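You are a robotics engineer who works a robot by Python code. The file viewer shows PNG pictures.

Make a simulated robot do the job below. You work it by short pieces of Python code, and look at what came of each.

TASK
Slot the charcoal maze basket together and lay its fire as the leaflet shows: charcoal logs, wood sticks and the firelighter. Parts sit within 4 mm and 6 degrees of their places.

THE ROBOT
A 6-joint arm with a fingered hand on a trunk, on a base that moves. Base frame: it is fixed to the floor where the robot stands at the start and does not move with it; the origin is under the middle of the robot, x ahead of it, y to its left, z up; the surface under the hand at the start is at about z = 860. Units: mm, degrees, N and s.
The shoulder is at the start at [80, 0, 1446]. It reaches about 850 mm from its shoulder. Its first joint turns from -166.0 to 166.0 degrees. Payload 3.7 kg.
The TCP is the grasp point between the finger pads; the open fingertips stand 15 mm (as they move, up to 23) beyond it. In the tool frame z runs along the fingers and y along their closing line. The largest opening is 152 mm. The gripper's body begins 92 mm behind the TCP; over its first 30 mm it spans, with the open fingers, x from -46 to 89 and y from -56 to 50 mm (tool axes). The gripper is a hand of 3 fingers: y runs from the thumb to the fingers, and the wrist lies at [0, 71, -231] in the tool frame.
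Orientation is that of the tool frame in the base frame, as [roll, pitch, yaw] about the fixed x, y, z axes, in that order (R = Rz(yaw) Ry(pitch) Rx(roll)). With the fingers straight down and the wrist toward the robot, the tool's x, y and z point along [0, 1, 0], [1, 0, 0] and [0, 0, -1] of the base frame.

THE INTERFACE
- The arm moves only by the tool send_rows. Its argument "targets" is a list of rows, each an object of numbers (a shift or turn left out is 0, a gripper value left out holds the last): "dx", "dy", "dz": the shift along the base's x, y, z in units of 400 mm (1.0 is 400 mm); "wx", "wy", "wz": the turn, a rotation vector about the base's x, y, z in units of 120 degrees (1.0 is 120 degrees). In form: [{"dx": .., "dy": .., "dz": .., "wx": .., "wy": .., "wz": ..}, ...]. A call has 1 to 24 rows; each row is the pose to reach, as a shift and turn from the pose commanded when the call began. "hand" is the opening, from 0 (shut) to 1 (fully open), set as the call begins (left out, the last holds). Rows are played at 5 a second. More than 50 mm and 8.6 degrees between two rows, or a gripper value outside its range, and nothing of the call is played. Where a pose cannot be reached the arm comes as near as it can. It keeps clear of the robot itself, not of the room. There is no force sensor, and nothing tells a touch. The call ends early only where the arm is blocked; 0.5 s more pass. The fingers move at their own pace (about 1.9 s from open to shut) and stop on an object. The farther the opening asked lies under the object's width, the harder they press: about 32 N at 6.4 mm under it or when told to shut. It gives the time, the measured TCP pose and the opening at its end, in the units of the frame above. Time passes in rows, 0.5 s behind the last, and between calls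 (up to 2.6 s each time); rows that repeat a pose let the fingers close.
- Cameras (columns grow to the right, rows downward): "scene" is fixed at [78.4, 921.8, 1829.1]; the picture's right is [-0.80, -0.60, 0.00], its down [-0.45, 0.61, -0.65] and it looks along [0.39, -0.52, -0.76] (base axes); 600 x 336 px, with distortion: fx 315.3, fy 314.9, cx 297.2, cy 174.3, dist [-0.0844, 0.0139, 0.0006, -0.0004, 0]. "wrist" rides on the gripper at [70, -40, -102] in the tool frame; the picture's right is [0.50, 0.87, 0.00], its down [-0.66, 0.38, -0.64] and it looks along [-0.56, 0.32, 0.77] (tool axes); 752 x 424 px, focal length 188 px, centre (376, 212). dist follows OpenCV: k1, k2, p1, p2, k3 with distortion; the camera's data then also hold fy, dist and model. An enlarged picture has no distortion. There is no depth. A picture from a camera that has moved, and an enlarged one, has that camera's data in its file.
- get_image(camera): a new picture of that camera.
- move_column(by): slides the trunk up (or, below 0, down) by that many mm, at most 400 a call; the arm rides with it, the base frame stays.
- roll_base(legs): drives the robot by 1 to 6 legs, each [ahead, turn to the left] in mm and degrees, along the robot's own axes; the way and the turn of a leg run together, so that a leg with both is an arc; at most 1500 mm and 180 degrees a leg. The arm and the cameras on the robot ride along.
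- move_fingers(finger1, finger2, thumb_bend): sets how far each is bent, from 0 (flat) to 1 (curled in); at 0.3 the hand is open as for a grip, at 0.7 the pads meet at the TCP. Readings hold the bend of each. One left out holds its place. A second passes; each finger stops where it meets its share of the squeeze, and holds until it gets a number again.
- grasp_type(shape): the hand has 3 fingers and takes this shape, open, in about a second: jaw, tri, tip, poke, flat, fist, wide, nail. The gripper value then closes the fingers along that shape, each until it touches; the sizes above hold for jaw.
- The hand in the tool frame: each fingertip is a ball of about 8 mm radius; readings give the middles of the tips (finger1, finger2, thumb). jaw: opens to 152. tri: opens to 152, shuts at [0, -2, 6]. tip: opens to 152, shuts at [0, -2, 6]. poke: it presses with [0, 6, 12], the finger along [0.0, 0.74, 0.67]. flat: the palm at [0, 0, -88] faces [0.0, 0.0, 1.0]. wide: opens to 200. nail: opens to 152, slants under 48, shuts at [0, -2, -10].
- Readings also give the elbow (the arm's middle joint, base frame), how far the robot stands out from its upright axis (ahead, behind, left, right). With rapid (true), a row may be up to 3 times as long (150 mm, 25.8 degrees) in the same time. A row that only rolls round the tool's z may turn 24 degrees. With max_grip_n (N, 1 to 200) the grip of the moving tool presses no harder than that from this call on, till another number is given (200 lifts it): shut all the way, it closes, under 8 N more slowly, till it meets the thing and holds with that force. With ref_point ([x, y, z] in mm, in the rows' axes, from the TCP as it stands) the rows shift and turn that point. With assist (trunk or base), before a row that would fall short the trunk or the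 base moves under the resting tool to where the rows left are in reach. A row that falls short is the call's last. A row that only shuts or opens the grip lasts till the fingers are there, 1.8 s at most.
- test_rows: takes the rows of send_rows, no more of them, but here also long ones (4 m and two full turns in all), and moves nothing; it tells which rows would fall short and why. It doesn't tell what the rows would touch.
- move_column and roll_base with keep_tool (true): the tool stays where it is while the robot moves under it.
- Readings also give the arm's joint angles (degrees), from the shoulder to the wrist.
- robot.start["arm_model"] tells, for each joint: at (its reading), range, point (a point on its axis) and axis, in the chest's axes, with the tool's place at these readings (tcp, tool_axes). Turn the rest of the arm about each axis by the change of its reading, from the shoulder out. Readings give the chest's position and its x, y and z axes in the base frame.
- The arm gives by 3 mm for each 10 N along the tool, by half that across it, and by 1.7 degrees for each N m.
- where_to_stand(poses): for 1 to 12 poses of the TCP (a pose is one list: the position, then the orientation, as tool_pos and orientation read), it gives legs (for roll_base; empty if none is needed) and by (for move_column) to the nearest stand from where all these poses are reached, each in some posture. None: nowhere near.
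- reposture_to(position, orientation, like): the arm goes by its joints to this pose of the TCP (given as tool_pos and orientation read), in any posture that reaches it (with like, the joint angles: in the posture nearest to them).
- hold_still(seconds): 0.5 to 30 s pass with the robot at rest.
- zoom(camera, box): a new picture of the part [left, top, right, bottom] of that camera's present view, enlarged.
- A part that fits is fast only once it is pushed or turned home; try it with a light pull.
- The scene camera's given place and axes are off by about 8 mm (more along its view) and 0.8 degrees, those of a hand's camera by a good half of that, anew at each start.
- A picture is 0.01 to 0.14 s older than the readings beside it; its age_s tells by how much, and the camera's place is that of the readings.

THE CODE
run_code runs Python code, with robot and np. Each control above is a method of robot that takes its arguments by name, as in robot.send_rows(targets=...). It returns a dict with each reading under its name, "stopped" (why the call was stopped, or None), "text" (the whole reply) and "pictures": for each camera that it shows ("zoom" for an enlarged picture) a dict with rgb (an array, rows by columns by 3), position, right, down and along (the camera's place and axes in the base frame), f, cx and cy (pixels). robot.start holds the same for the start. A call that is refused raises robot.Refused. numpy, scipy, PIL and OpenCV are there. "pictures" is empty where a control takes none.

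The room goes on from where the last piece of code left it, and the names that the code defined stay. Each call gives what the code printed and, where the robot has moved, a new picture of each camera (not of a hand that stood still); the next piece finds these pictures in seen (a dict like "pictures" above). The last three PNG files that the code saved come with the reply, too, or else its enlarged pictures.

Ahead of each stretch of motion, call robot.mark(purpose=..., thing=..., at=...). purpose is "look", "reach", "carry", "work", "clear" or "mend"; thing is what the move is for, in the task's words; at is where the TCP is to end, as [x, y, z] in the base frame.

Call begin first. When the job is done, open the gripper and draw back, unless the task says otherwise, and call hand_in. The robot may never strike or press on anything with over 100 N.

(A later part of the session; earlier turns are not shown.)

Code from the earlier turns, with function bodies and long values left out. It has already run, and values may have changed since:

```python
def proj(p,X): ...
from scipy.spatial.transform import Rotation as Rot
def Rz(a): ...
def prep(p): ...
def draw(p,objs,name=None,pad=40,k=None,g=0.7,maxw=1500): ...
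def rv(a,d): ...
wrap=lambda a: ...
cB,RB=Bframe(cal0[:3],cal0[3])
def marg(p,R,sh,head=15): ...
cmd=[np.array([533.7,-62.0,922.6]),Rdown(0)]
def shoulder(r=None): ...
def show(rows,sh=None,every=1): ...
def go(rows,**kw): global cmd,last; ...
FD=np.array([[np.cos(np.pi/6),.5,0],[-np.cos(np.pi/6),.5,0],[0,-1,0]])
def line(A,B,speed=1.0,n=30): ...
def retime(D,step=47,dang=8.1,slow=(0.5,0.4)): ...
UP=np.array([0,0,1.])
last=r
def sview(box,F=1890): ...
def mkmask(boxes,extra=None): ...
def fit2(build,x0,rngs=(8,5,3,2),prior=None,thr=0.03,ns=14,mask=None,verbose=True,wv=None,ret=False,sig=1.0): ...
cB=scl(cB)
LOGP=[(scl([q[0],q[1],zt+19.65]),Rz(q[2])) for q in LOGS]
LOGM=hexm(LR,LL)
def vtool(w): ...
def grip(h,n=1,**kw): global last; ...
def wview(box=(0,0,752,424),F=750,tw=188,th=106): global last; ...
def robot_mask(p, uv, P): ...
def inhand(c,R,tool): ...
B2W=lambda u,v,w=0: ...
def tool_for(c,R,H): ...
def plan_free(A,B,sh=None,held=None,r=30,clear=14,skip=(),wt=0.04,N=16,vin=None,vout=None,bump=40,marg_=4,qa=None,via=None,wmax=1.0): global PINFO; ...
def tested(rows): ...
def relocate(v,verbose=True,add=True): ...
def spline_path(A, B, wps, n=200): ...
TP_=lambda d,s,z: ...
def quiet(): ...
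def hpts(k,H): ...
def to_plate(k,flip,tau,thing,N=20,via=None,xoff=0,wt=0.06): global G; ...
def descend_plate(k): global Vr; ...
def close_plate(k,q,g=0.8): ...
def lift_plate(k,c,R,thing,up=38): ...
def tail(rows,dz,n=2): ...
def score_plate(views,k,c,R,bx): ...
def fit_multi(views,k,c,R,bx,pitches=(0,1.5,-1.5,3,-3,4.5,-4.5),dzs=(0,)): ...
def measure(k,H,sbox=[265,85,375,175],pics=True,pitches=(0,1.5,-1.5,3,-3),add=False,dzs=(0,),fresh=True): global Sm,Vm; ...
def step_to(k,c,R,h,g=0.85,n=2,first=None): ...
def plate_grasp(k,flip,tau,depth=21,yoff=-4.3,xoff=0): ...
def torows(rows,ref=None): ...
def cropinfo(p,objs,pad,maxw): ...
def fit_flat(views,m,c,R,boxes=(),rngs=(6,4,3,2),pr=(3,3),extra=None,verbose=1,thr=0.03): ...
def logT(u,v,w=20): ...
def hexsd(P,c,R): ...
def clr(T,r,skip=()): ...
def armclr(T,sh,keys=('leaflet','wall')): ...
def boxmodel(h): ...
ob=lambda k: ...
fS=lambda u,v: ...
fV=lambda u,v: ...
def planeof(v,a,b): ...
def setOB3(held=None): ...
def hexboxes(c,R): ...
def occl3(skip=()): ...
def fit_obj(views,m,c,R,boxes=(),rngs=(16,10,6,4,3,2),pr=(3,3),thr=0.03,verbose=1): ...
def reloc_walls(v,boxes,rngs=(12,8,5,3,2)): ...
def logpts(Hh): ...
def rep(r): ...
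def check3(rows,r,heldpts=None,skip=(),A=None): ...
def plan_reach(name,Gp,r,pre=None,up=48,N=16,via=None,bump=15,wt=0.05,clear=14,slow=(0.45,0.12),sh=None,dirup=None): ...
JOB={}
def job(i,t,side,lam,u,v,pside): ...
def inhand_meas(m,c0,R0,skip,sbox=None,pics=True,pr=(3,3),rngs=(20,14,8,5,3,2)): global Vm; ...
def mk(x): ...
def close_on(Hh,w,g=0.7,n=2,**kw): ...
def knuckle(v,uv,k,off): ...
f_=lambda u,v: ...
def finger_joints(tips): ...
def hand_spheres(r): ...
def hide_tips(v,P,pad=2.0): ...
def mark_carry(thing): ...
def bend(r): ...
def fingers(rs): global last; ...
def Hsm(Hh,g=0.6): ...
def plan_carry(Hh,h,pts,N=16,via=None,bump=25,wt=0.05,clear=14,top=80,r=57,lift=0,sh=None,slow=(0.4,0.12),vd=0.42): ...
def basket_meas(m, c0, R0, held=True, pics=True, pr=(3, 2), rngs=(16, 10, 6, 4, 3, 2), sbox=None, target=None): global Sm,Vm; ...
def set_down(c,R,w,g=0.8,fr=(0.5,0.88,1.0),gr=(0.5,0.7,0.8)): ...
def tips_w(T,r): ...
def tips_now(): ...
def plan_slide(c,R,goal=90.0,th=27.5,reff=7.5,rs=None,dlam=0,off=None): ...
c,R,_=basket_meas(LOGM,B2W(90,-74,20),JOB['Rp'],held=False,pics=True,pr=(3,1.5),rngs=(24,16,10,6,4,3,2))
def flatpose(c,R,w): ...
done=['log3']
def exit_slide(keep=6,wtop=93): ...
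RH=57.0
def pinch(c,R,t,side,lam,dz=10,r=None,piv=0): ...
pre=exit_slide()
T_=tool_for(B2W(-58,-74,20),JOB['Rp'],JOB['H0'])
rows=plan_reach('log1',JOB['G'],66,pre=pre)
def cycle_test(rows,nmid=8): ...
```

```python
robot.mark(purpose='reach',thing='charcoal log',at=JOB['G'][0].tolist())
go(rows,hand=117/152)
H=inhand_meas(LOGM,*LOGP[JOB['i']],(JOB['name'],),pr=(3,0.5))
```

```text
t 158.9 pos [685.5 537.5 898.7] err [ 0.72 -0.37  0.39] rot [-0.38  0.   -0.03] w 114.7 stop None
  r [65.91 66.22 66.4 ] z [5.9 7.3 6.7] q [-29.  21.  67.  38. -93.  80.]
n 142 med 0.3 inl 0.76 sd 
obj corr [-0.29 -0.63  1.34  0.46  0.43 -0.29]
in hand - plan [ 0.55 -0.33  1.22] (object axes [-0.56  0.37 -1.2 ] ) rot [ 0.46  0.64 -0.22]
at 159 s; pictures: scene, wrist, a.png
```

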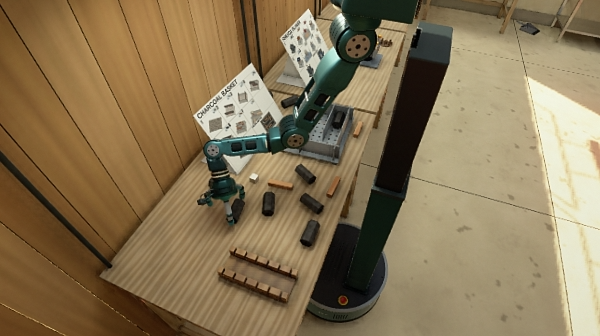

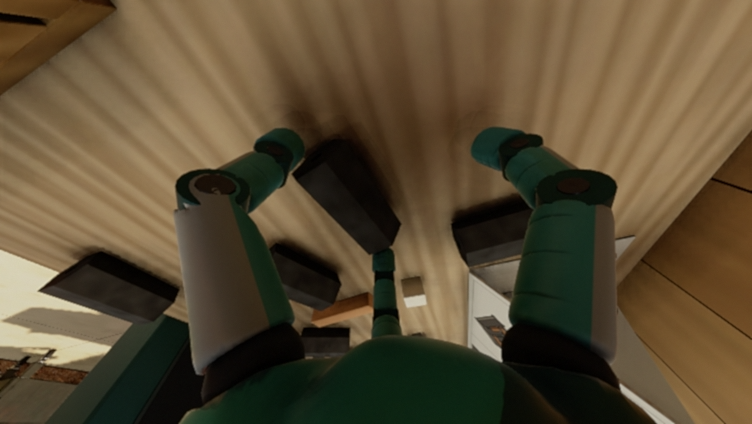

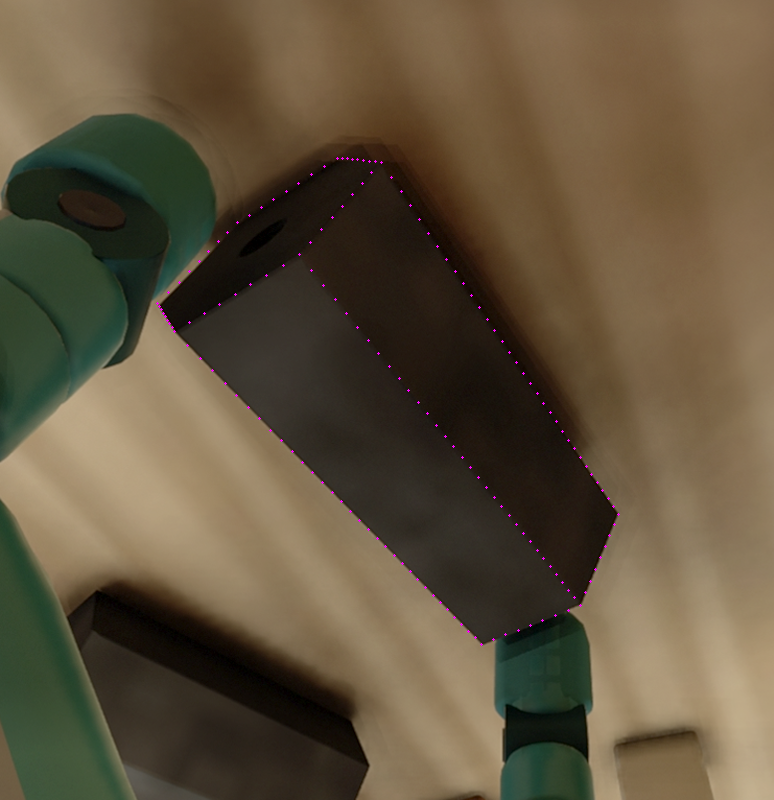

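```python
def pinch_close(rc=51.5,rt=56):
    rs=[rc]*3; rs[JOB['t']]=rt; fingers(rs); return (np.array(last['fingertips'])*FD).sum(1)
rn=pinch_close()
H=inhand_meas(LOGM,*LOGP[JOB['i']],(JOB['name'],),pr=(3,1),pics=False)
assert np.delete(rn,JOB['t']).mean()<57.2 and np.linalg.norm(H[0]-JOB['H0'][0])<4
mark_carry('charcoal log')
go(retime(line(cmd,(cmd[0]+[0,0,25],cmd[1]),0.3),slow=(0.2,0.3)))
H=inhand_meas(LOGM,cmd[0]+cmd[1]@H[0],cmd[1]@H[1],(JOB['name'],),pr=(3,2))
rows=plan_carry(H,8,logpts(H),N=20); show(rows,every=3); tested(rows)
```

```text
t 160.0 pos [685.4 537.6 898.2] err [ 0.62 -0.27 -0.11] rot [-0.28 -0.19  0.07] w 83.9 stop None
  r [58.3  56.61 55.6 ] z [6.  6.1 5.4] q [-29.  21.  67.  38. -93.  79.]
  bend [0.44, 0.45, 0.45]
n 126 med 0.81 inl 0.55 sd 
obj corr [-2.14  3.52  4.55  2.88  3.19 -1.74]
in hand - plan [ 5.09  0.32 -2.24] (object axes [-2.27  4.44  2.48] ) rot [ 2.83  3.39 -1.71]
Traceback (most recent call last):
  File "code135", line 5, in <module>
    assert np.delete(rn,JOB['t']).mean()<57.2 and np.linalg.norm(H[0]-JOB['H0'][0])<4
           ^^^^^^^^^^^^^^^^^^^^^^^^^^^^^^^^^^^^^^^^^^^^^^^^^^^^^^^^^^^^^^^^^^^^^^^^^^
AssertionError
at 160 s; pictures: scene, wrist, z.png
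```

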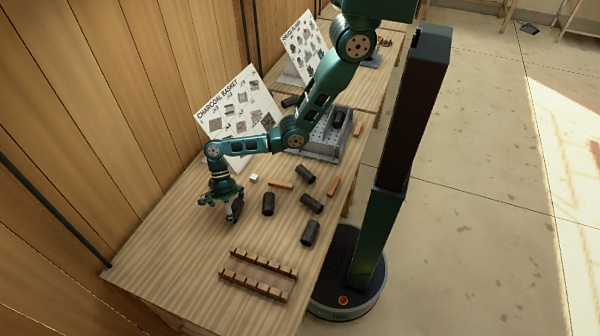

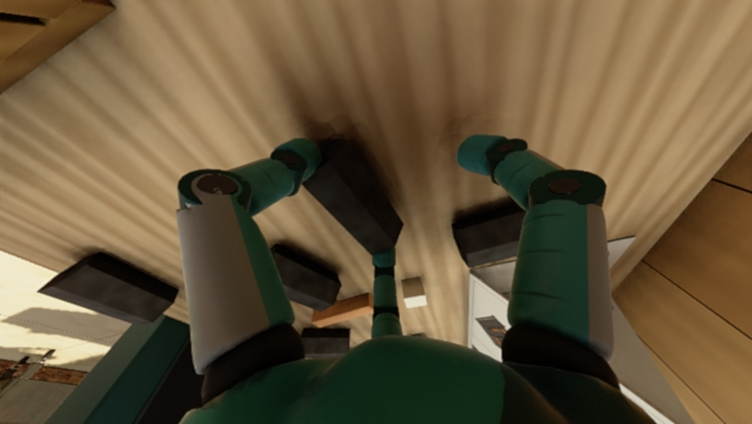

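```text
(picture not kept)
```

```python
def fit_obj(views,m,c,R,boxes=(),rngs=(16,10,6,4,3,2),pr=(3,3),thr=0.03,verbose=1,starts=None):
    for v in views: prep(v)
    mk=lambda x:(c+R@x[:3],R@Rot.from_rotvec(np.radians(x[3:])).as_matrix()); msk=mkmask(list(boxes),robot_mask); best=None
    prs=np.r_[np.broadcast_to(pr[0],3),np.broadcast_to(pr[1],3)]
    for x0,rg in starts or [(np.zeros(6),rngs),(np.zeros(6),rngs[2:])]+[(np.r_[0,a,b,0,0,0],rngs[1:]) for a,b in((2,0),(-2,0),(0,1.5),(0,-1.5))]:
        try: x,obs=fit2(lambda x:(views,[(m,*mk(x))]),x0,rngs=rg,mask=msk,prior=lambda x:x/prs,verbose=0,ns=30,thr=thr,ret=True)
        except Exception as ex: continue
        cc,RR=mk(x); W=cc+m[0]@RR.T; e=np.concatenate([((proj(views[vi],W[i]+ts[:,None]*(W[j]-W[i]))-q)*nr).sum(1) for vi,oi,i,j,ts,q,nr in obs]); sc=np.exp(-(e/0.7)**2).sum()-0.5*((x/prs)**2).sum()
        if best is None or sc>best[0]: best=(sc,x,len(e),(np.abs(e)<1).mean())
    global FITQ; FITQ=best
    print('obj corr',best[1],'score %.0f n %d inl %.2f'%(best[0],best[2],best[3])); return mk(best[1])
H=inhand_meas(LOGM,cmd[0]+cmd[1]@JOB['H0'][0],cmd[1]@JOB['H0'][1],(JOB['name'],),pr=(3,1))
```

```text
obj corr [0.42 1.13 1.44 0.83 0.26 0.3 ] score 74 n 124 inl 0.81
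in hand - plan [1.6  1.26 0.74] (object axes [ 0.29  2.06 -0.63] ) rot [0.79 0.46 0.35]
at 160 s; pictures: a.png
```

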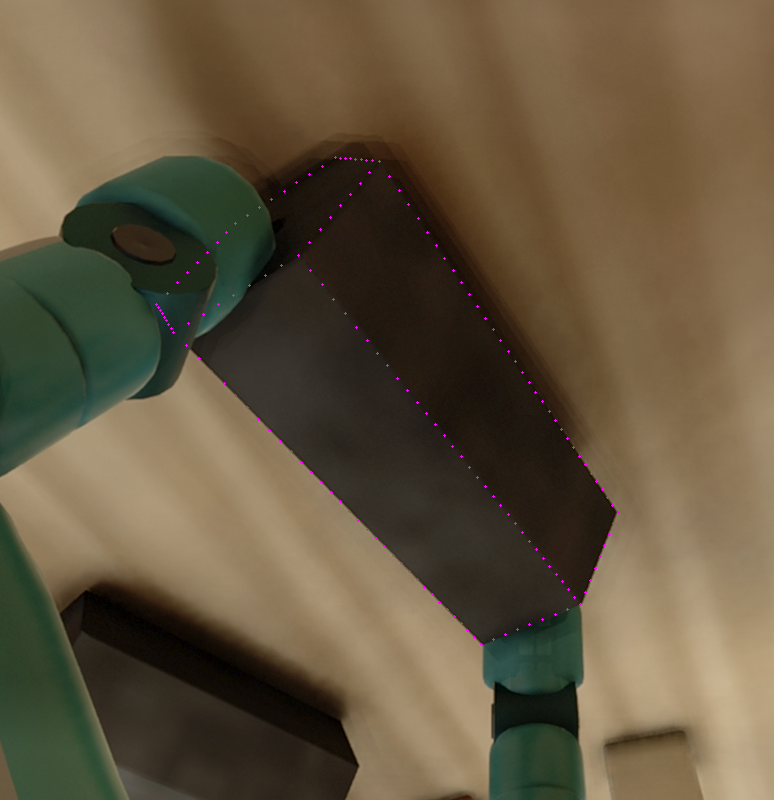

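```python
mark_carry('charcoal log')
go(retime(line(cmd,(cmd[0]+[0,0,25],cmd[1]),0.3),slow=(0.2,0.3)))
H=inhand_meas(LOGM,cmd[0]+cmd[1]@H[0],cmd[1]@H[1],(JOB['name'],),pr=(3,2))
rows=plan_carry(H,8,logpts(H),N=20); show(rows,every=3); tested(rows)
```

```text
t 160.8 pos [685.  536.1 924. ] err [ 0.22 -1.77  0.69] rot [-0.28 -0.19  0.07] w 84.2 stop None
  r [58.3  55.52 55.6 ] z [6.  6.2 5.4] q [-29.  21.  74.  38. -98.  83.]
obj corr [-0.67 -0.54  0.91  0.41  0.29  0.08] score 94 n 121 inl 0.91
in hand - plan [2.2  0.76 0.57] (object axes [-0.44  2.31 -0.45] ) rot [1.09 0.88 0.52]
free: {'len': 625.9, 'rot': 188.9, 'tilt': 5.9, 'clear': 9.7, 'ends': 9.7, 'mid': 13.9, 'jm': 10.6}
28 rows
clear: 25h:table 28h:table 33h:table 27log0 31log0 33h:log2 35h:log2 37h:cube 40h:cube 46h:cube 51L1 32L1 31L1 32h:L1 14h:L1 14h:E1 16h:E1 14h:D1 15h:D1 17h:D2 15h:D2 14h:D2 19h:D2 21h:D2 11h:D2 10E1 7E1 7E1
0 [685. 537. 926.] T [392. 342.] yaw -40 tilt 3 (array([-29.,  20.,  75.,  39., -96.,  87.]), 19)
3 [691. 478. 941.] T [383. 283.] yaw -65 tilt 3 (array([-22.,   9.,  94.,  37., -91., 106.]), 24)
6 [697. 390. 958.] T [366. 196.] yaw -90 tilt 2 (array([-11.,  -1., 110.,  33., -89., 120.]), 26)
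9 [698. 299. 977.] T [343. 108.] yaw -115 tilt 2 (array([  5.,  -8., 122.,  30., -89., 131.]), 25)
12 [691. 206. 996.] T [312.  20.] yaw -141 tilt 2 (array([ 24., -11., 129.,  27., -91., 138.]), 18)
15 [ 668.  111. 1004.] T [265. -65.] yaw -166 tilt 3 (array([ 46., -11., 131.,  26., -93., 143.]), 16)
18 [ 613.   30. 1006.] T [ 192. -130.] yaw 169 tilt 5 (array([ 68., -10., 131.,  25., -94., 146.]), 16)
21 [ 553.   -5. 1002.] T [ 125. -148.] yaw 144 tilt 4 (array([ 82., -14., 134.,  18., -88., 154.]), 13)
24 [545.   5. 966.] T [ 119. -137.] yaw 137 tilt 2 (array([ 79., -22., 130.,  12., -72., 159.]), 13)
27 [545.   5. 927.] T [ 119. -137.] yaw 137 tilt 2 (array([ 79., -22., 122.,  13., -63., 157.]), 15)
at 161 s; pictures: scene, wrist, a.png
```

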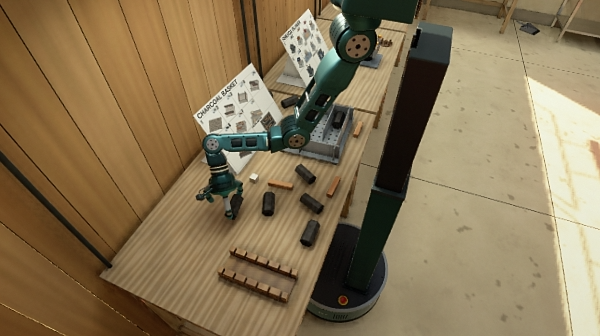

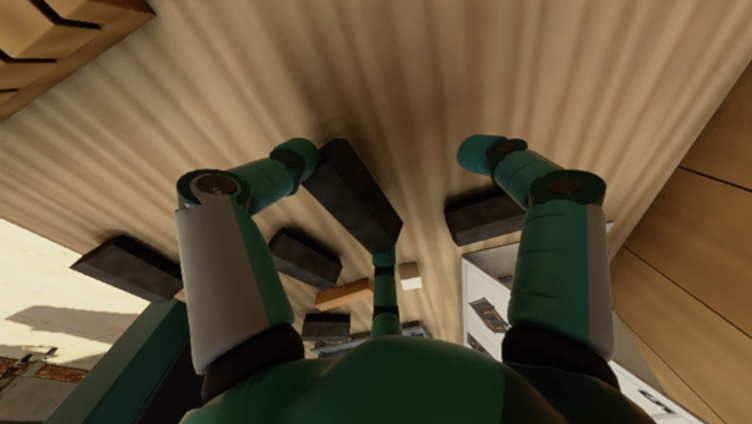

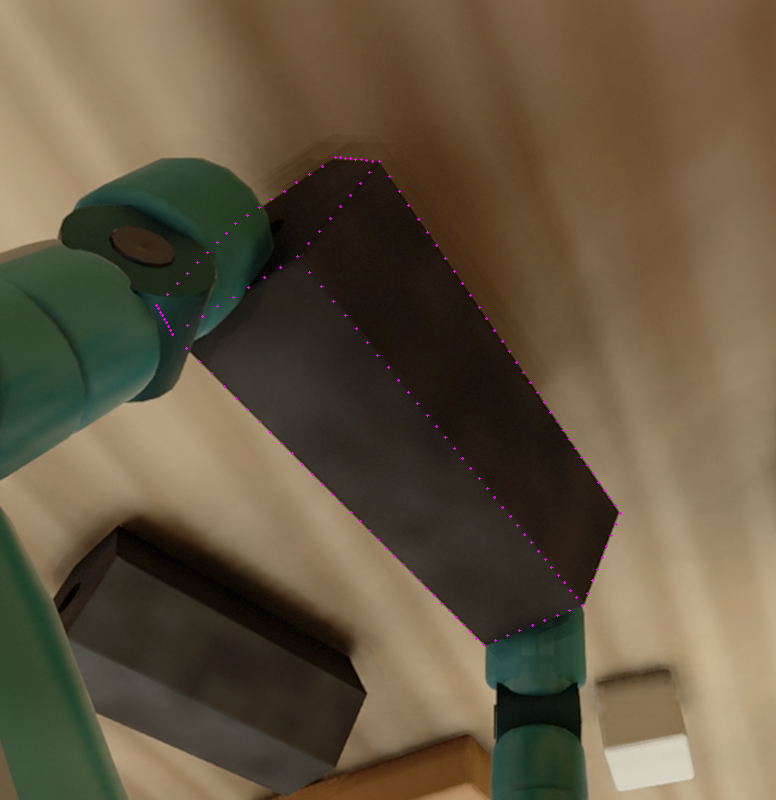

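```python
def plan_carry(Hh,h,pts,N=16,via=None,bump=25,wt=0.05,clear=14,top=80,r=57,lift=0,sh=None,slow=(0.4,0.12),vd=0.42):
    setOB3(JOB['name']); Hs=Hsm(Hh); w0=JOB.get('w',20)
    T=tool_for(B2W(JOB['u'],JOB['v'],w0+h),JOB['Rp'],Hs); Tu=(T[0]+[0,0,top-h],T[1]); A=(cmd[0]+[0,0,lift],cmd[1])
    D=plan_free(A,Tu,held=pts,r=r,clear=clear,vin=-UP,vout=UP if lift==0 else None,N=N,bump=bump,via=via,wt=wt,sh=sh)
    rows=retime((line(cmd,A,0.5) if lift else [])+D+(line(Tu,T,vd) if top>h else []),slow=slow,dang=8.45,step=49); print(len(rows),'rows'); check3(rows,r,pts); return rows
rows=plan_carry(H,80,logpts(H),N=20,slow=(0.55,0.5)); assert len(rows)<=24; tested(rows)
go(rows)
c,R,H=basket_meas(LOGM,*H)
def lower(c,R,w,g=0.8,gr=(0.5,0.7,0.8),speed=0.45,slow=(0.25,0.08)):
    tgt=B2W(JOB['u'],JOB['v'],w); d=(tgt-c)*[g,g,1]; e=RB.T@Rot.from_matrix(JOB['Rp']@R.T).as_rotvec(); dR=Rot.from_rotvec(RB@(e*gr)).as_matrix()
    T=(c+d+dR@(cmd[0]-c),dR@cmd[1]); print('move',RB.T@(T[0]-cmd[0]),np.degrees(e*gr)); A=(np.r_[T[0][:2],cmd[0][2]-4],T[1])
    return retime(line(cmd,A,speed,n=4)+line(A,T,speed),slow=slow)
rows=lower(c,R,19.8); print(len(rows)); pv,Rv=vtool(Vm); check3([(p+pv-cmd[0],R_) for p,R_ in rows],57,logpts(H),A=(pv,Rv),skip=('base',))
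```

```text
free: {'len': 625.9, 'rot': 188.9, 'tilt': 5.9, 'clear': 9.7, 'ends': 9.7, 'mid': 13.9, 'jm': 10.6}
24 rows
clear: 25h:table 29h:table 34h:table 28log0 32log0 33h:log2 36h:log2 37h:cube 40h:cube 46h:cube 52h:cube 34L1 31L1 34E1 15h:L1 14h:E1 15h:E1 16h:D1 14h:D1 16h:D1 15h:D2 14h:D2 14h:D2 21h:D2
t 166.1 pos [543.2   4.4 998.8] err [-1.86 -0.2   0.01] rot [ 0.22 -0.14  0.17] w 84.2 stop None
  r [58.3  55.52 55.6 ] z [6.  6.2 5.4] q [ 79. -20. 137.  12. -80. 160.]
n 461 med 0.5 inl 0.75 sd 
cam corr [ 1.07  1.34  0.55 -0.06  0.11 -0.07]
vision-cmd [-1.91 -2.04  1.39]
obj corr [-0.2   0.15 -0.22 -0.03  0.14  0.11] score 100 n 123 inl 0.92
object uvw [-59.75 -76.22 101.12] rot [-0.52 -0.59  0.28]
move [  1.43   1.7  -81.44] [ 0.26  0.41 -0.22]
6
clear: 20h:L2 11h:L2 9E1 7E1 7E1 7E1
at 166 s; pictures: scene, wrist, a.png
```

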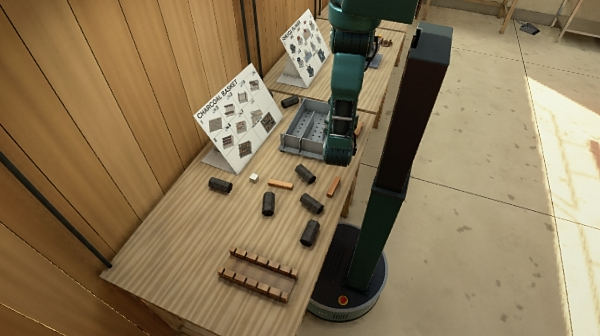

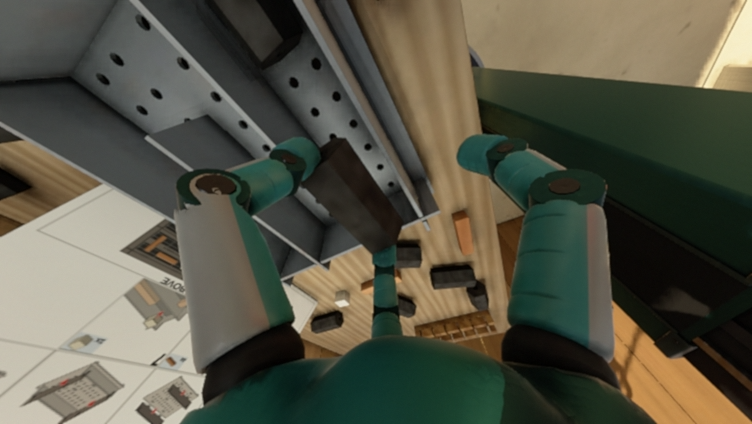

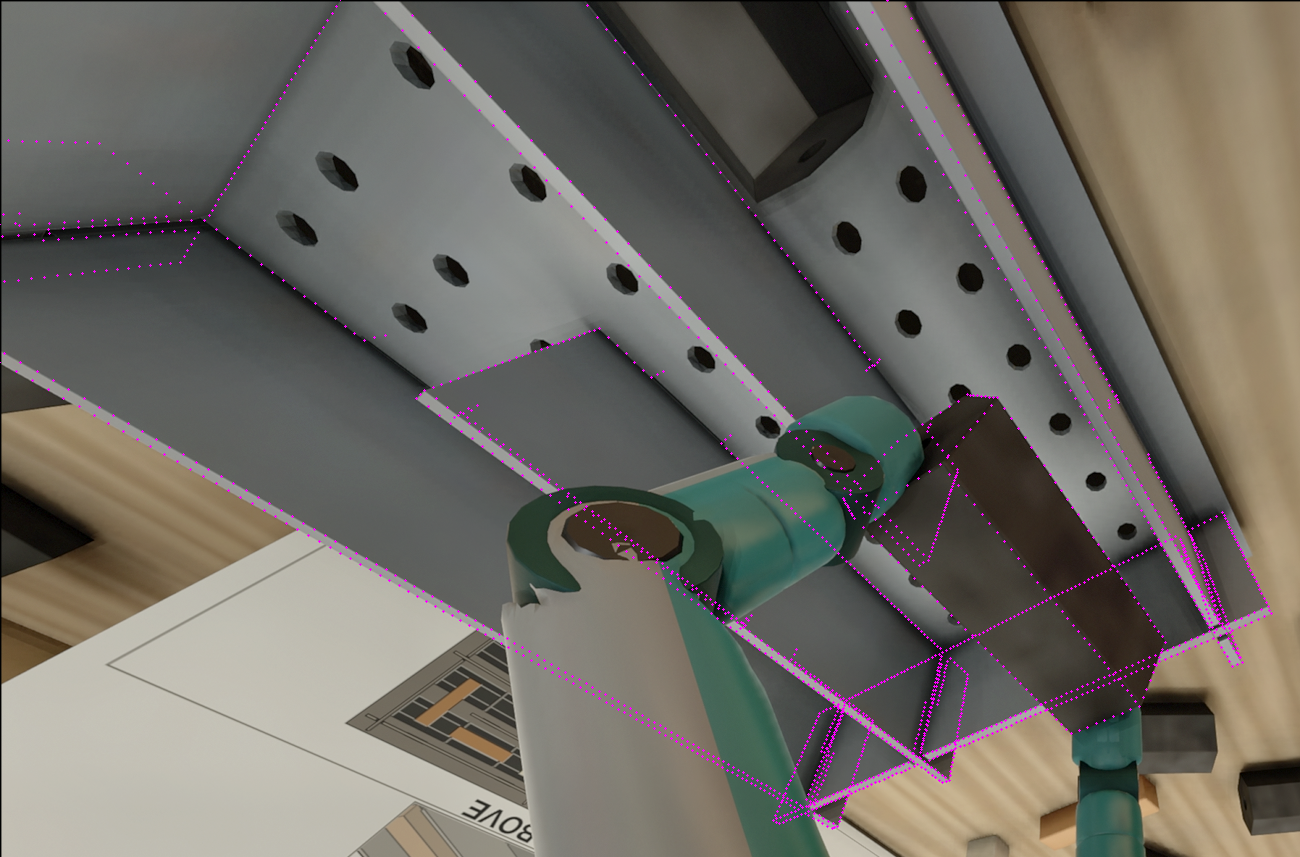

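```python
go(rows)
c,R,H=basket_meas(LOGM,*H)
rows=plan_slide(c,R,goal=89.8,reff=8.5); tested(rows)
```

```text
t 167.7 pos [546.8   3.3 916.9] err [-0.29 -0.47 -0.46] rot [ 0.31  0.   -0.01] w 84.2 stop None
  r [58.3  55.52 55.6 ] z [6.  6.2 5.4] q [ 79. -22. 120.  13. -62. 156.]
n 349 med 0.78 inl 0.6 sd 
cam corr [ 0.22 -1.02  0.38  0.21  0.04  0.09]
vision-cmd [ 0.39 -0.82  1.28]
obj corr [ 0.58 -2.32 -2.   -3.82  0.22 -0.06] score 88 n 110 inl 0.89
object uvw [-56.71 -70.88  17.7 ] rot [ 3.64  0.09 -0.18]
I 2 tip offset -0.3 from -2.3 to -38.1 tip v -68.9 -> -66.0 -> -69.1
clear: 6E1 6E1 9E1 12D2 12D2 10E1 6E1 6E1
W to log [2.6, 10.3, 22.0, 31.7, 37.5, 37.6, 37.6] joint margin [16, 14, 12, 11, 9, 9, 9, 9] max turn 6.5
at 168 s; pictures: scene, wrist, a.png
```

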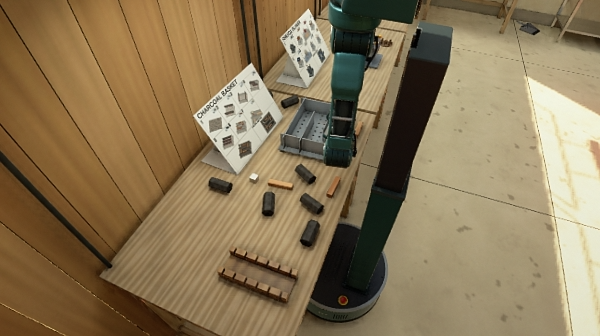

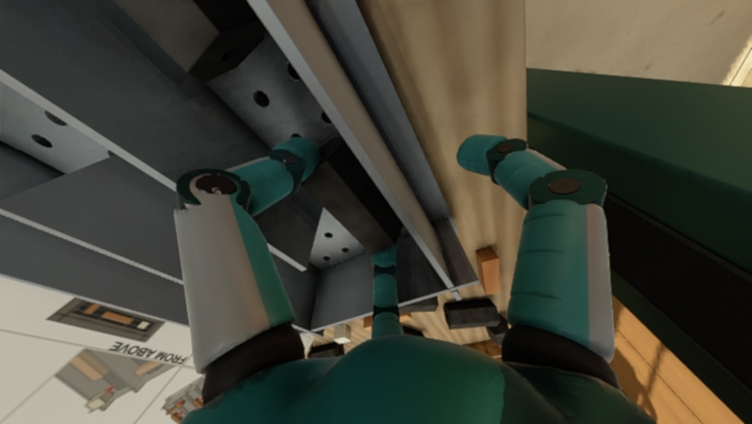

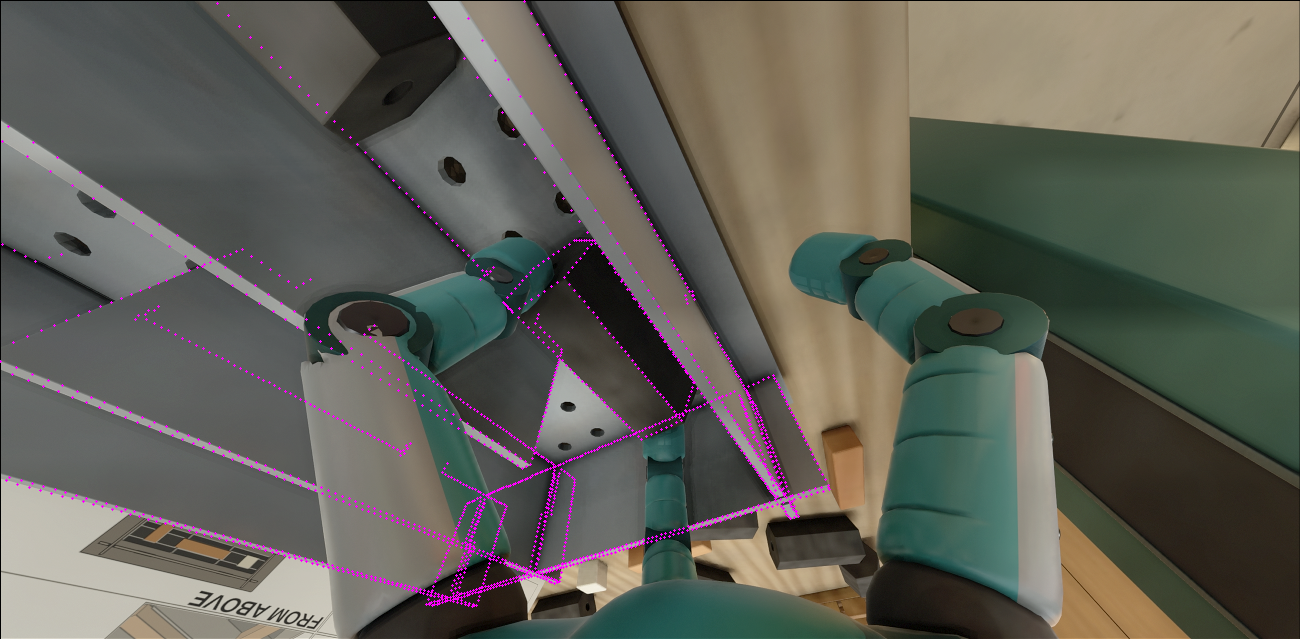

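```python
def floor_meas(m,c0,R0,w,pics=True,rngs=(16,10,6,4,3,2),sbox=None,fresh=True,pxy=2.0):
    global Vm,Sm
    nm=JOB['name']; c0,R0=flatpose(c0,R0,w); own=hexboxes(c0,R0) if m is LOGM else [(c0,R0,m[0].max(0))]
    if fresh: Vm=reloc_walls(wview((0,0,752,370)),occl3((nm,))+own); print('vision-cmd',RB.T@(vtool(Vm)[0]-cmd[0]))
    views=[Vm]
    if sbox: Sm=sview(sbox); views.append(Sm)
    c,R=fit_obj(views,m,c0,R0,boxes=occl3((nm,)),rngs=rngs,pr=([pxy,pxy,0.25],[0.15,0.15,1.5]),starts=[(np.zeros(6),rngs),(np.zeros(6),rngs[2:])]+[(np.r_[a,b,0,0,0,0],rngs[1:]) for a,b in((2,0),(-2,0),(0,2),(0,-2))])
    print('object uvw',RB.T@(c-cB),'rot',np.degrees(RB.T@Rot.from_matrix(R@JOB['Rp'].T).as_rotvec()))
    if pics:
        draw(Vm,[(m,c,R)],'a.png',pad=200,maxw=1100,g=0.55)
        if sbox: draw(Sm,[(m,c,R)],'b.png',pad=120,maxw=800,g=0.55)
    else: quiet()
    return c,R
pv,Rv=vtool(Vm); Hp=(JOB['H0'][0]+[2.2,0.76,0.57],JOB['H0'][1]); print(RB.T@(pv+Rv@Hp[0]-cB))
c,R=floor_meas(LOGM,pv+Rv@Hp[0],Rv@Hp[1],20,fresh=False)
Vh=relocate(dict(Vm),add=False); print('holes vs walls',RB.T@(Vh['position']-Vm['position']))
rows=plan_slide(c,R,goal=89.8,reff=8.5); tested(rows)
```

```text
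[-56.33 -73.05  19.93]
obj corr [-0.58  0.37  0.25 -0.17 -0.13  0.55] score 60 n 91 inl 0.90
object uvw [-55.76 -73.43  20.25] rot [ 0.17  0.1  -0.19]
holes 4 shift [-0.02 -0.14  0.37] rot [-0.13 -0.02 -0.01] rms 0.05
holes vs walls [ 0.13 -0.07  0.37]
I 2 tip offset 0.7 from -2.3 to -38.7 tip v -68.9 -> -72.6 -> -73.2
clear: 6E1 6E1 9E1 16E1 13E1 10E1 6E1 6E1
W to log [3.0, 8.7, 20.0, 29.6, 35.4, 35.4, 35.4] joint margin [16, 15, 14, 12, 11, 10, 10, 10] max turn 6.5
at 168 s; pictures: scene, wrist, a.png
```

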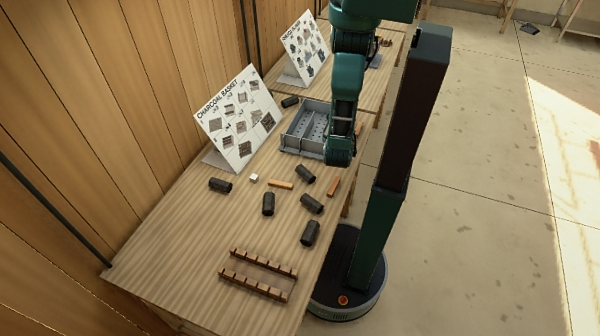

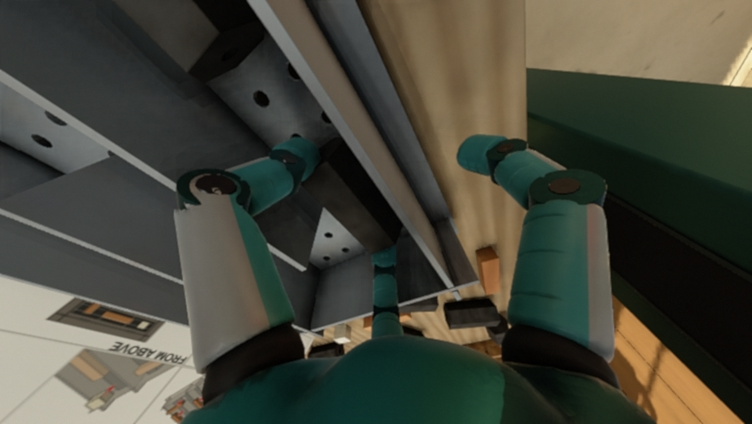

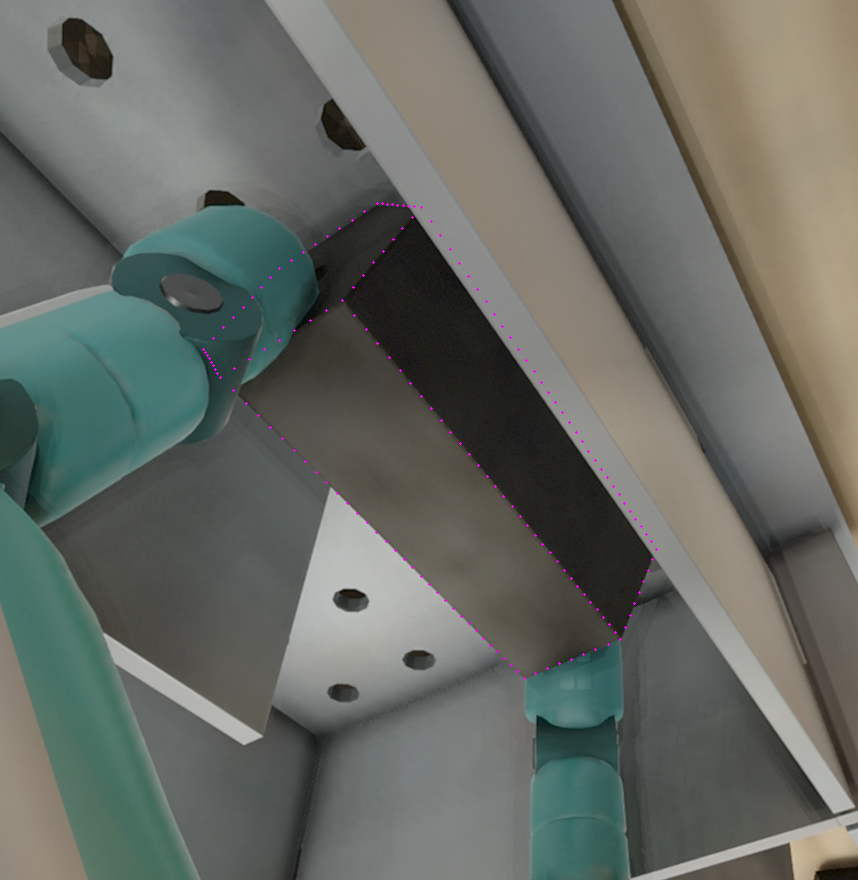

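```python
robot.mark(purpose='work',thing='charcoal log',at=rows[-1][0].tolist())
t0_=last['time']; grip(109/152); print('took',last['time']-t0_)
c,R=floor_meas(LOGM,c,R,20,pics=False)
rn=(np.array(last['fingertips'])*FD).sum(1); assert rn.min()>60
rows=plan_slide(c,R,goal=89.8,reff=8.5,off=0.5)[1:]
go(rows)
c,R=floor_meas(LOGM,B2W(-90,-74,20),JOB['Rp'],20,rngs=(24,16,10,6,4,3,2))
```

```text
t 168.8 pos [546.7   3.3 916.8] err [-0.39 -0.47 -0.56] rot [ 0.38 -0.07 -0.11] w 108.4 stop None
  r [63.9  62.85 63.3 ] z [7.4 5.7 5.9] q [ 79. -22. 120.  13. -62. 157.]
took 1.1000000000000227
n 345 med 0.78 inl 0.61 sd 
cam corr [ 0.27 -1.04  0.24  0.22  0.04  0.13]
vision-cmd [ 0.4  -0.82  1.12]
obj corr [ 0.96 -0.88  0.03 -0.02 -0.08 -0.53] score 87 n 105 inl 0.96
object uvw [-56.71 -72.54  20.03] rot [ 0.02  0.06 -0.72]
I 2 tip offset 0.5 from -2.4 to -38.6 tip v -68.8 -> -70.3 -> -71.8
clear: 6E1 6E1 9E1 15E1 13E1 10E1 6E1 6E1
W to log [2.2, 8.5, 20.1, 29.8, 35.6, 35.6, 35.6] joint margin [16, 15, 13, 12, 10, 9, 9, 9] max turn 6.5
t 170.6 pos [536.2  27.2 943.8] err [-0.08 -1.45 -1.25] rot [-0.23  0.22  0.01] w 108.6 stop None
  r [63.9  62.85 63.3 ] z [7.4 5.7 5.9] q [ 82.  -8. 115.  16. -96. 163.]
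n 300 med 0.56 inl 0.72 sd 
cam corr [ 0.1   0.05 -1.15  0.21  0.09 -0.06]
vision-cmd [ 0.27 -0.5   0.32]
obj corr [-1.49  0.06 -0.06  0.05 -0.06 -0.05] score 73 n 89 inl 0.93
object uvw [-88.51 -74.06  19.94] rot [-0.05  0.04 -0.05]
at 171 s; pictures: scene, wrist, z.png, a.png
```

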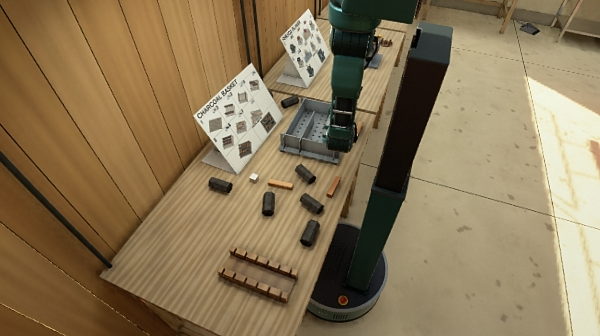

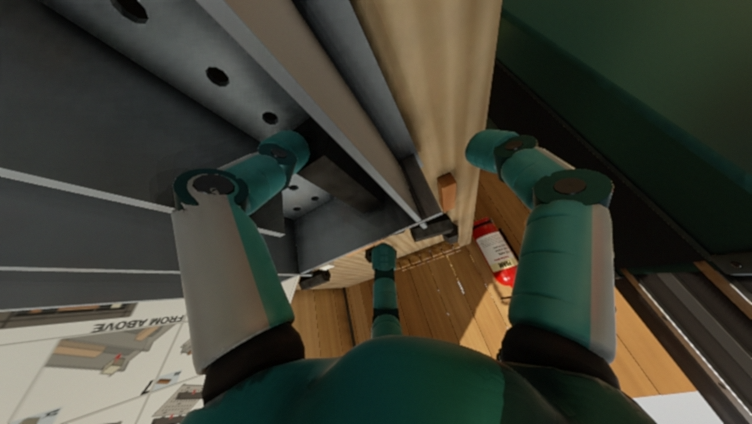

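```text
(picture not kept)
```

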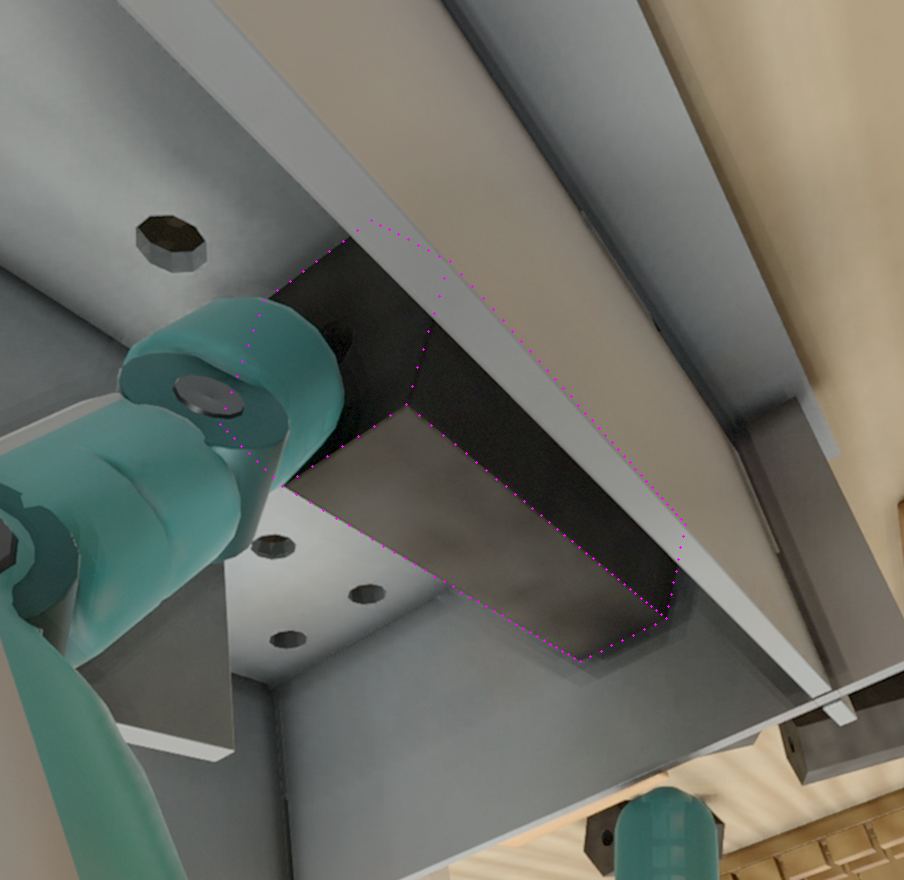

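```python
LOGP[1]=flatpose(c,R,20); done.append('log1')
pre=exit_slide()
job(2,0,1,12,0,-74,-1); JOB['dz']=15.6; JOB['G']=pinch(*LOGP[2],0,1,12,JOB['dz']); JOB['H0']=inhand(*LOGP[2],JOB['G'])
rows=plan_reach('log2',JOB['G'],66,pre=pre,up=42,N=20); show(rows,every=2); cycle_test(rows)
```

```text
psi pick -24 place 137
free: {'len': 513.9, 'rot': 200.7, 'tilt': 12.0, 'clear': 6.8, 'ends': 6.8, 'mid': 13.0, 'jm': 5.4}
31 rows
clear: 3log1 15log1 19D2 19D2 20D2 31D2 26D1 25D1 27D1 34L1 24E1 22E1 21L1 28D1 24E1 23E1 30L1 37L1 54log4 51log4 46log2 43log2 40log2 38log2 35log2 34log2 32log2 28log2 12log2 6log2 6log2
0 [538.  24. 957.] T [ 117. -116.] yaw 137 tilt 22 (array([ 82., -10., 120.,  15., -95., 162.]), 10)
2 [539.  21. 983.] T [ 117. -119.] yaw 137 tilt 8 (array([ 80., -19., 134.,  13., -85., 161.]), 11)
4 [580.  12. 994.] T [ 155. -139.] yaw 151 tilt 6 (array([ 74., -13., 131.,  18., -89., 155.]), 16)
6 [610.  34. 996.] T [ 189. -125.] yaw 168 tilt 6 (array([ 66., -12., 131.,  21., -91., 147.]), 16)
8 [632.  67. 995.] T [219. -99.] yaw -175 tilt 6 (array([ 57., -12., 131.,  25., -93., 140.]), 16)
10 [648. 104. 994.] T [245. -68.] yaw -159 tilt 5 (array([ 48., -13., 131.,  27., -95., 133.]), 16)
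12 [656. 145. 989.] T [263. -29.] yaw -142 tilt 6 (array([ 39., -14., 131.,  29., -96., 126.]), 16)
14 [655. 191. 982.] T [274.  15.] yaw -126 tilt 6 (array([ 28., -16., 131.,  31., -96., 120.]), 16)
16 [650. 237. 976.] T [281.  60.] yaw -109 tilt 7 (array([ 17., -17., 130.,  32., -96., 114.]), 17)
18 [642. 283. 971.] T [285. 107.] yaw -93 tilt 8 (array([  5., -17., 129.,  33., -97., 109.]), 18)
20 [633. 329. 965.] T [288. 154.] yaw -76 tilt 8 (array([ -6., -15., 126.,  34., -98., 103.]), 17)
22 [622. 376. 960.] T [290. 202.] yaw -60 tilt 9 (array([ -16.,  -12.,  122.,   35., -100.,   97.]), 15)
24 [610. 420. 955.] T [289. 247.] yaw -43 tilt 11 (array([ -25.,   -8.,  117.,   37., -103.,   90.]), 12)
26 [602. 445. 951.] T [289. 274.] yaw -27 tilt 12 (array([ -29.,   -5.,  113.,   37., -108.,   79.]), 7)
28 [602. 445. 927.] T [288. 274.] yaw -24 tilt 12 (array([ -29.,   -5.,  108.,   36., -106.,   72.]), 9)
30 [602. 445. 908.] T [288. 274.] yaw -24 tilt 12 (array([ -29.,   -5.,  104.,   36., -102.,   70.]), 13)
free: {'len': 572.7, 'rot': 199.2, 'tilt': 12.7, 'clear': 12.1, 'ends': 12.1, 'mid': 12.9, 'jm': 2.3}
[14, 16, 16, 16, 18, 14, 6, 13, 2, 9, 15, 17, 16, 16, 16, 15, 10, 10]
every row is in reach
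fingertips at the last pose, as now bent (base frame): [[501.0, -71.0, 934.0], [574.0, 8.0, 916.0], [606.0, -95.0, 915.0]]
at 171 s; pictures: scene, wrist
```

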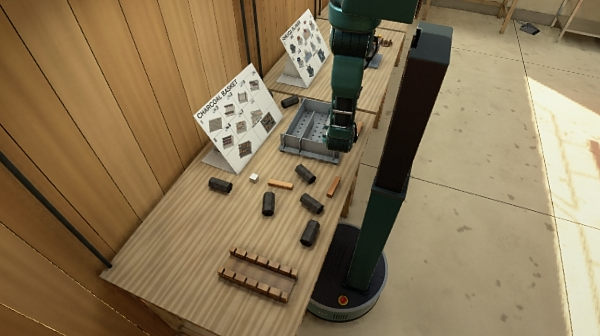

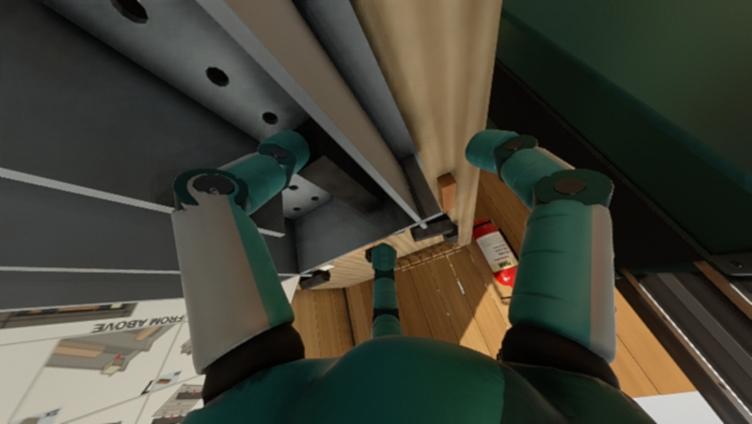

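```python
def do_exit(pre,thing,hand=None):
    rr=retime(pre,slow=(0.45,0.6),dang=8.45); robot.mark(purpose='clear',thing=thing,at=rr[-1][0].tolist()); go(rr,**({'hand':hand/152} if hand else {}))
def plan_hover(Gp,r,up=42,pre=None,N=18,via=None,bump=15,wt=0.05,clear=14,slow=(0.6,0.55),sh=None):
    setOB3(); A=pre[-1][:2] if pre else tuple(cmd); Gu=(Gp[0]+UP*up,Gp[1])
    D=plan_free(A,Gu,r=r,clear=clear,vin=-UP,N=N,bump=bump,via=via,wt=wt,sh=sh)
    rows=retime((pre or [])+D,slow=slow,dang=8.55,step=49.5); print(len(rows),'rows'); check3(rows,r); return rows
def descend_on(m,pose_,g=0.85,gz=0.85,pr=(3,0.4)):
    global Vm
    Vm=wview((0,0,752,370)); pt,Rt=Vm['tool']; c,R=fit_obj([Vm],m,*pose_,boxes=occl3((JOB['name'],)),rngs=(16,10,6,4,3,2),pr=([3,3,1.5],[0.3,0.3,2]))
    Hh=inhand(c,R,(pt,Rt)); cc=cmd[0]+cmd[1]@Hh[0]; RR=cmd[1]@Hh[1]; yw=wrap(np.degrees(np.arctan2(RR[1,0],RR[0,0])-np.arctan2(pose_[1][1,0],pose_[1][0,0])))
    d=(cc-pose_[0])*[g,g,gz]; print('seen off by',cc-pose_[0],'yaw',yw); Rc=Rz(yw*g); T=(pose_[0]+d+Rc@(JOB['G'][0]-pose_[0]),Rc@JOB['G'][1])
    A=(np.r_[T[0][:2],cmd[0][2]-6],T[1]); go(retime(line(cmd,A,0.42,n=4)+line(A,T,0.42),slow=(0.3,0.1)))
    return inhand_meas(m,cmd[0]+cmd[1]@JOB['H0'][0],cmd[1]@JOB['H0'][1],(JOB['name'],),pr=(3,0.5))
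do_exit(pre,'charcoal log')
rows=plan_hover(JOB['G'],66,up=40,N=20); tested(rows)
robot.mark(purpose='reach',thing='charcoal log',at=JOB['G'][0].tolist())
go(rows,hand=116/152)
H=descend_on(LOGM,LOGP[JOB['i']])
```

```text
t 172.0 pos [538.4  19.2 986.5] err [-0.48 -1.11  0.47] rot [-0.23  0.09 -0.02] w 108.6 stop None
  r [63.9  62.85 63.3 ] z [7.4 5.7 5.9] q [ 80. -20. 135.  12. -82. 161.]
free: {'len': 514.0, 'rot': 200.7, 'tilt': 12.0, 'clear': 6.8, 'ends': 6.8, 'mid': 13.0, 'jm': 5.8}
24 rows
clear: 20D2 20D2 32D2 25D1 25D1 28D1 32L1 23E1 21L1 22L1 28E1 23E1 24E1 30L1 44L1 52log4 50log2 43log2 40log2 38log2 35log2 32log2 31log2 29log2
t 177.1 pos [601.9 443.8 947.3] err [-0.35 -0.89 -0.4 ] rot [-0.09 -0.23  0.1 ] w 114.9 stop None
  r [67.19 65.45 67.3 ] z [7.  6.7 6.5] q [ -28.   -4.  112.   37. -109.   75.]
obj corr [ 0.59 -1.42 -0.17  0.11  0.13 -0.08] score 126 n 180 inl 0.86
seen off by [0.18 1.08 0.16] yaw -0.22501343498245774
t 178.3 pos [603.6 445.3 907.9] err [ 1.14 -0.24  0.07] rot [-0.05 -0.14  0.21] w 114.9 stop None
  r [67.19 65.45 67.3 ] z [7.  6.7 6.5] q [ -29.   -5.  103.   36. -102.   70.]
obj corr [ 0.17 -2.02 -0.05  0.13  0.9  -0.22] score 142 n 183 inl 0.92
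in hand - plan [-0.38  0.36 -0.86] (object axes [ 0.51 -0.33  0.81] ) rot [-0.06  0.93 -0.39]
at 178 s; pictures: scene, wrist, a.png
```

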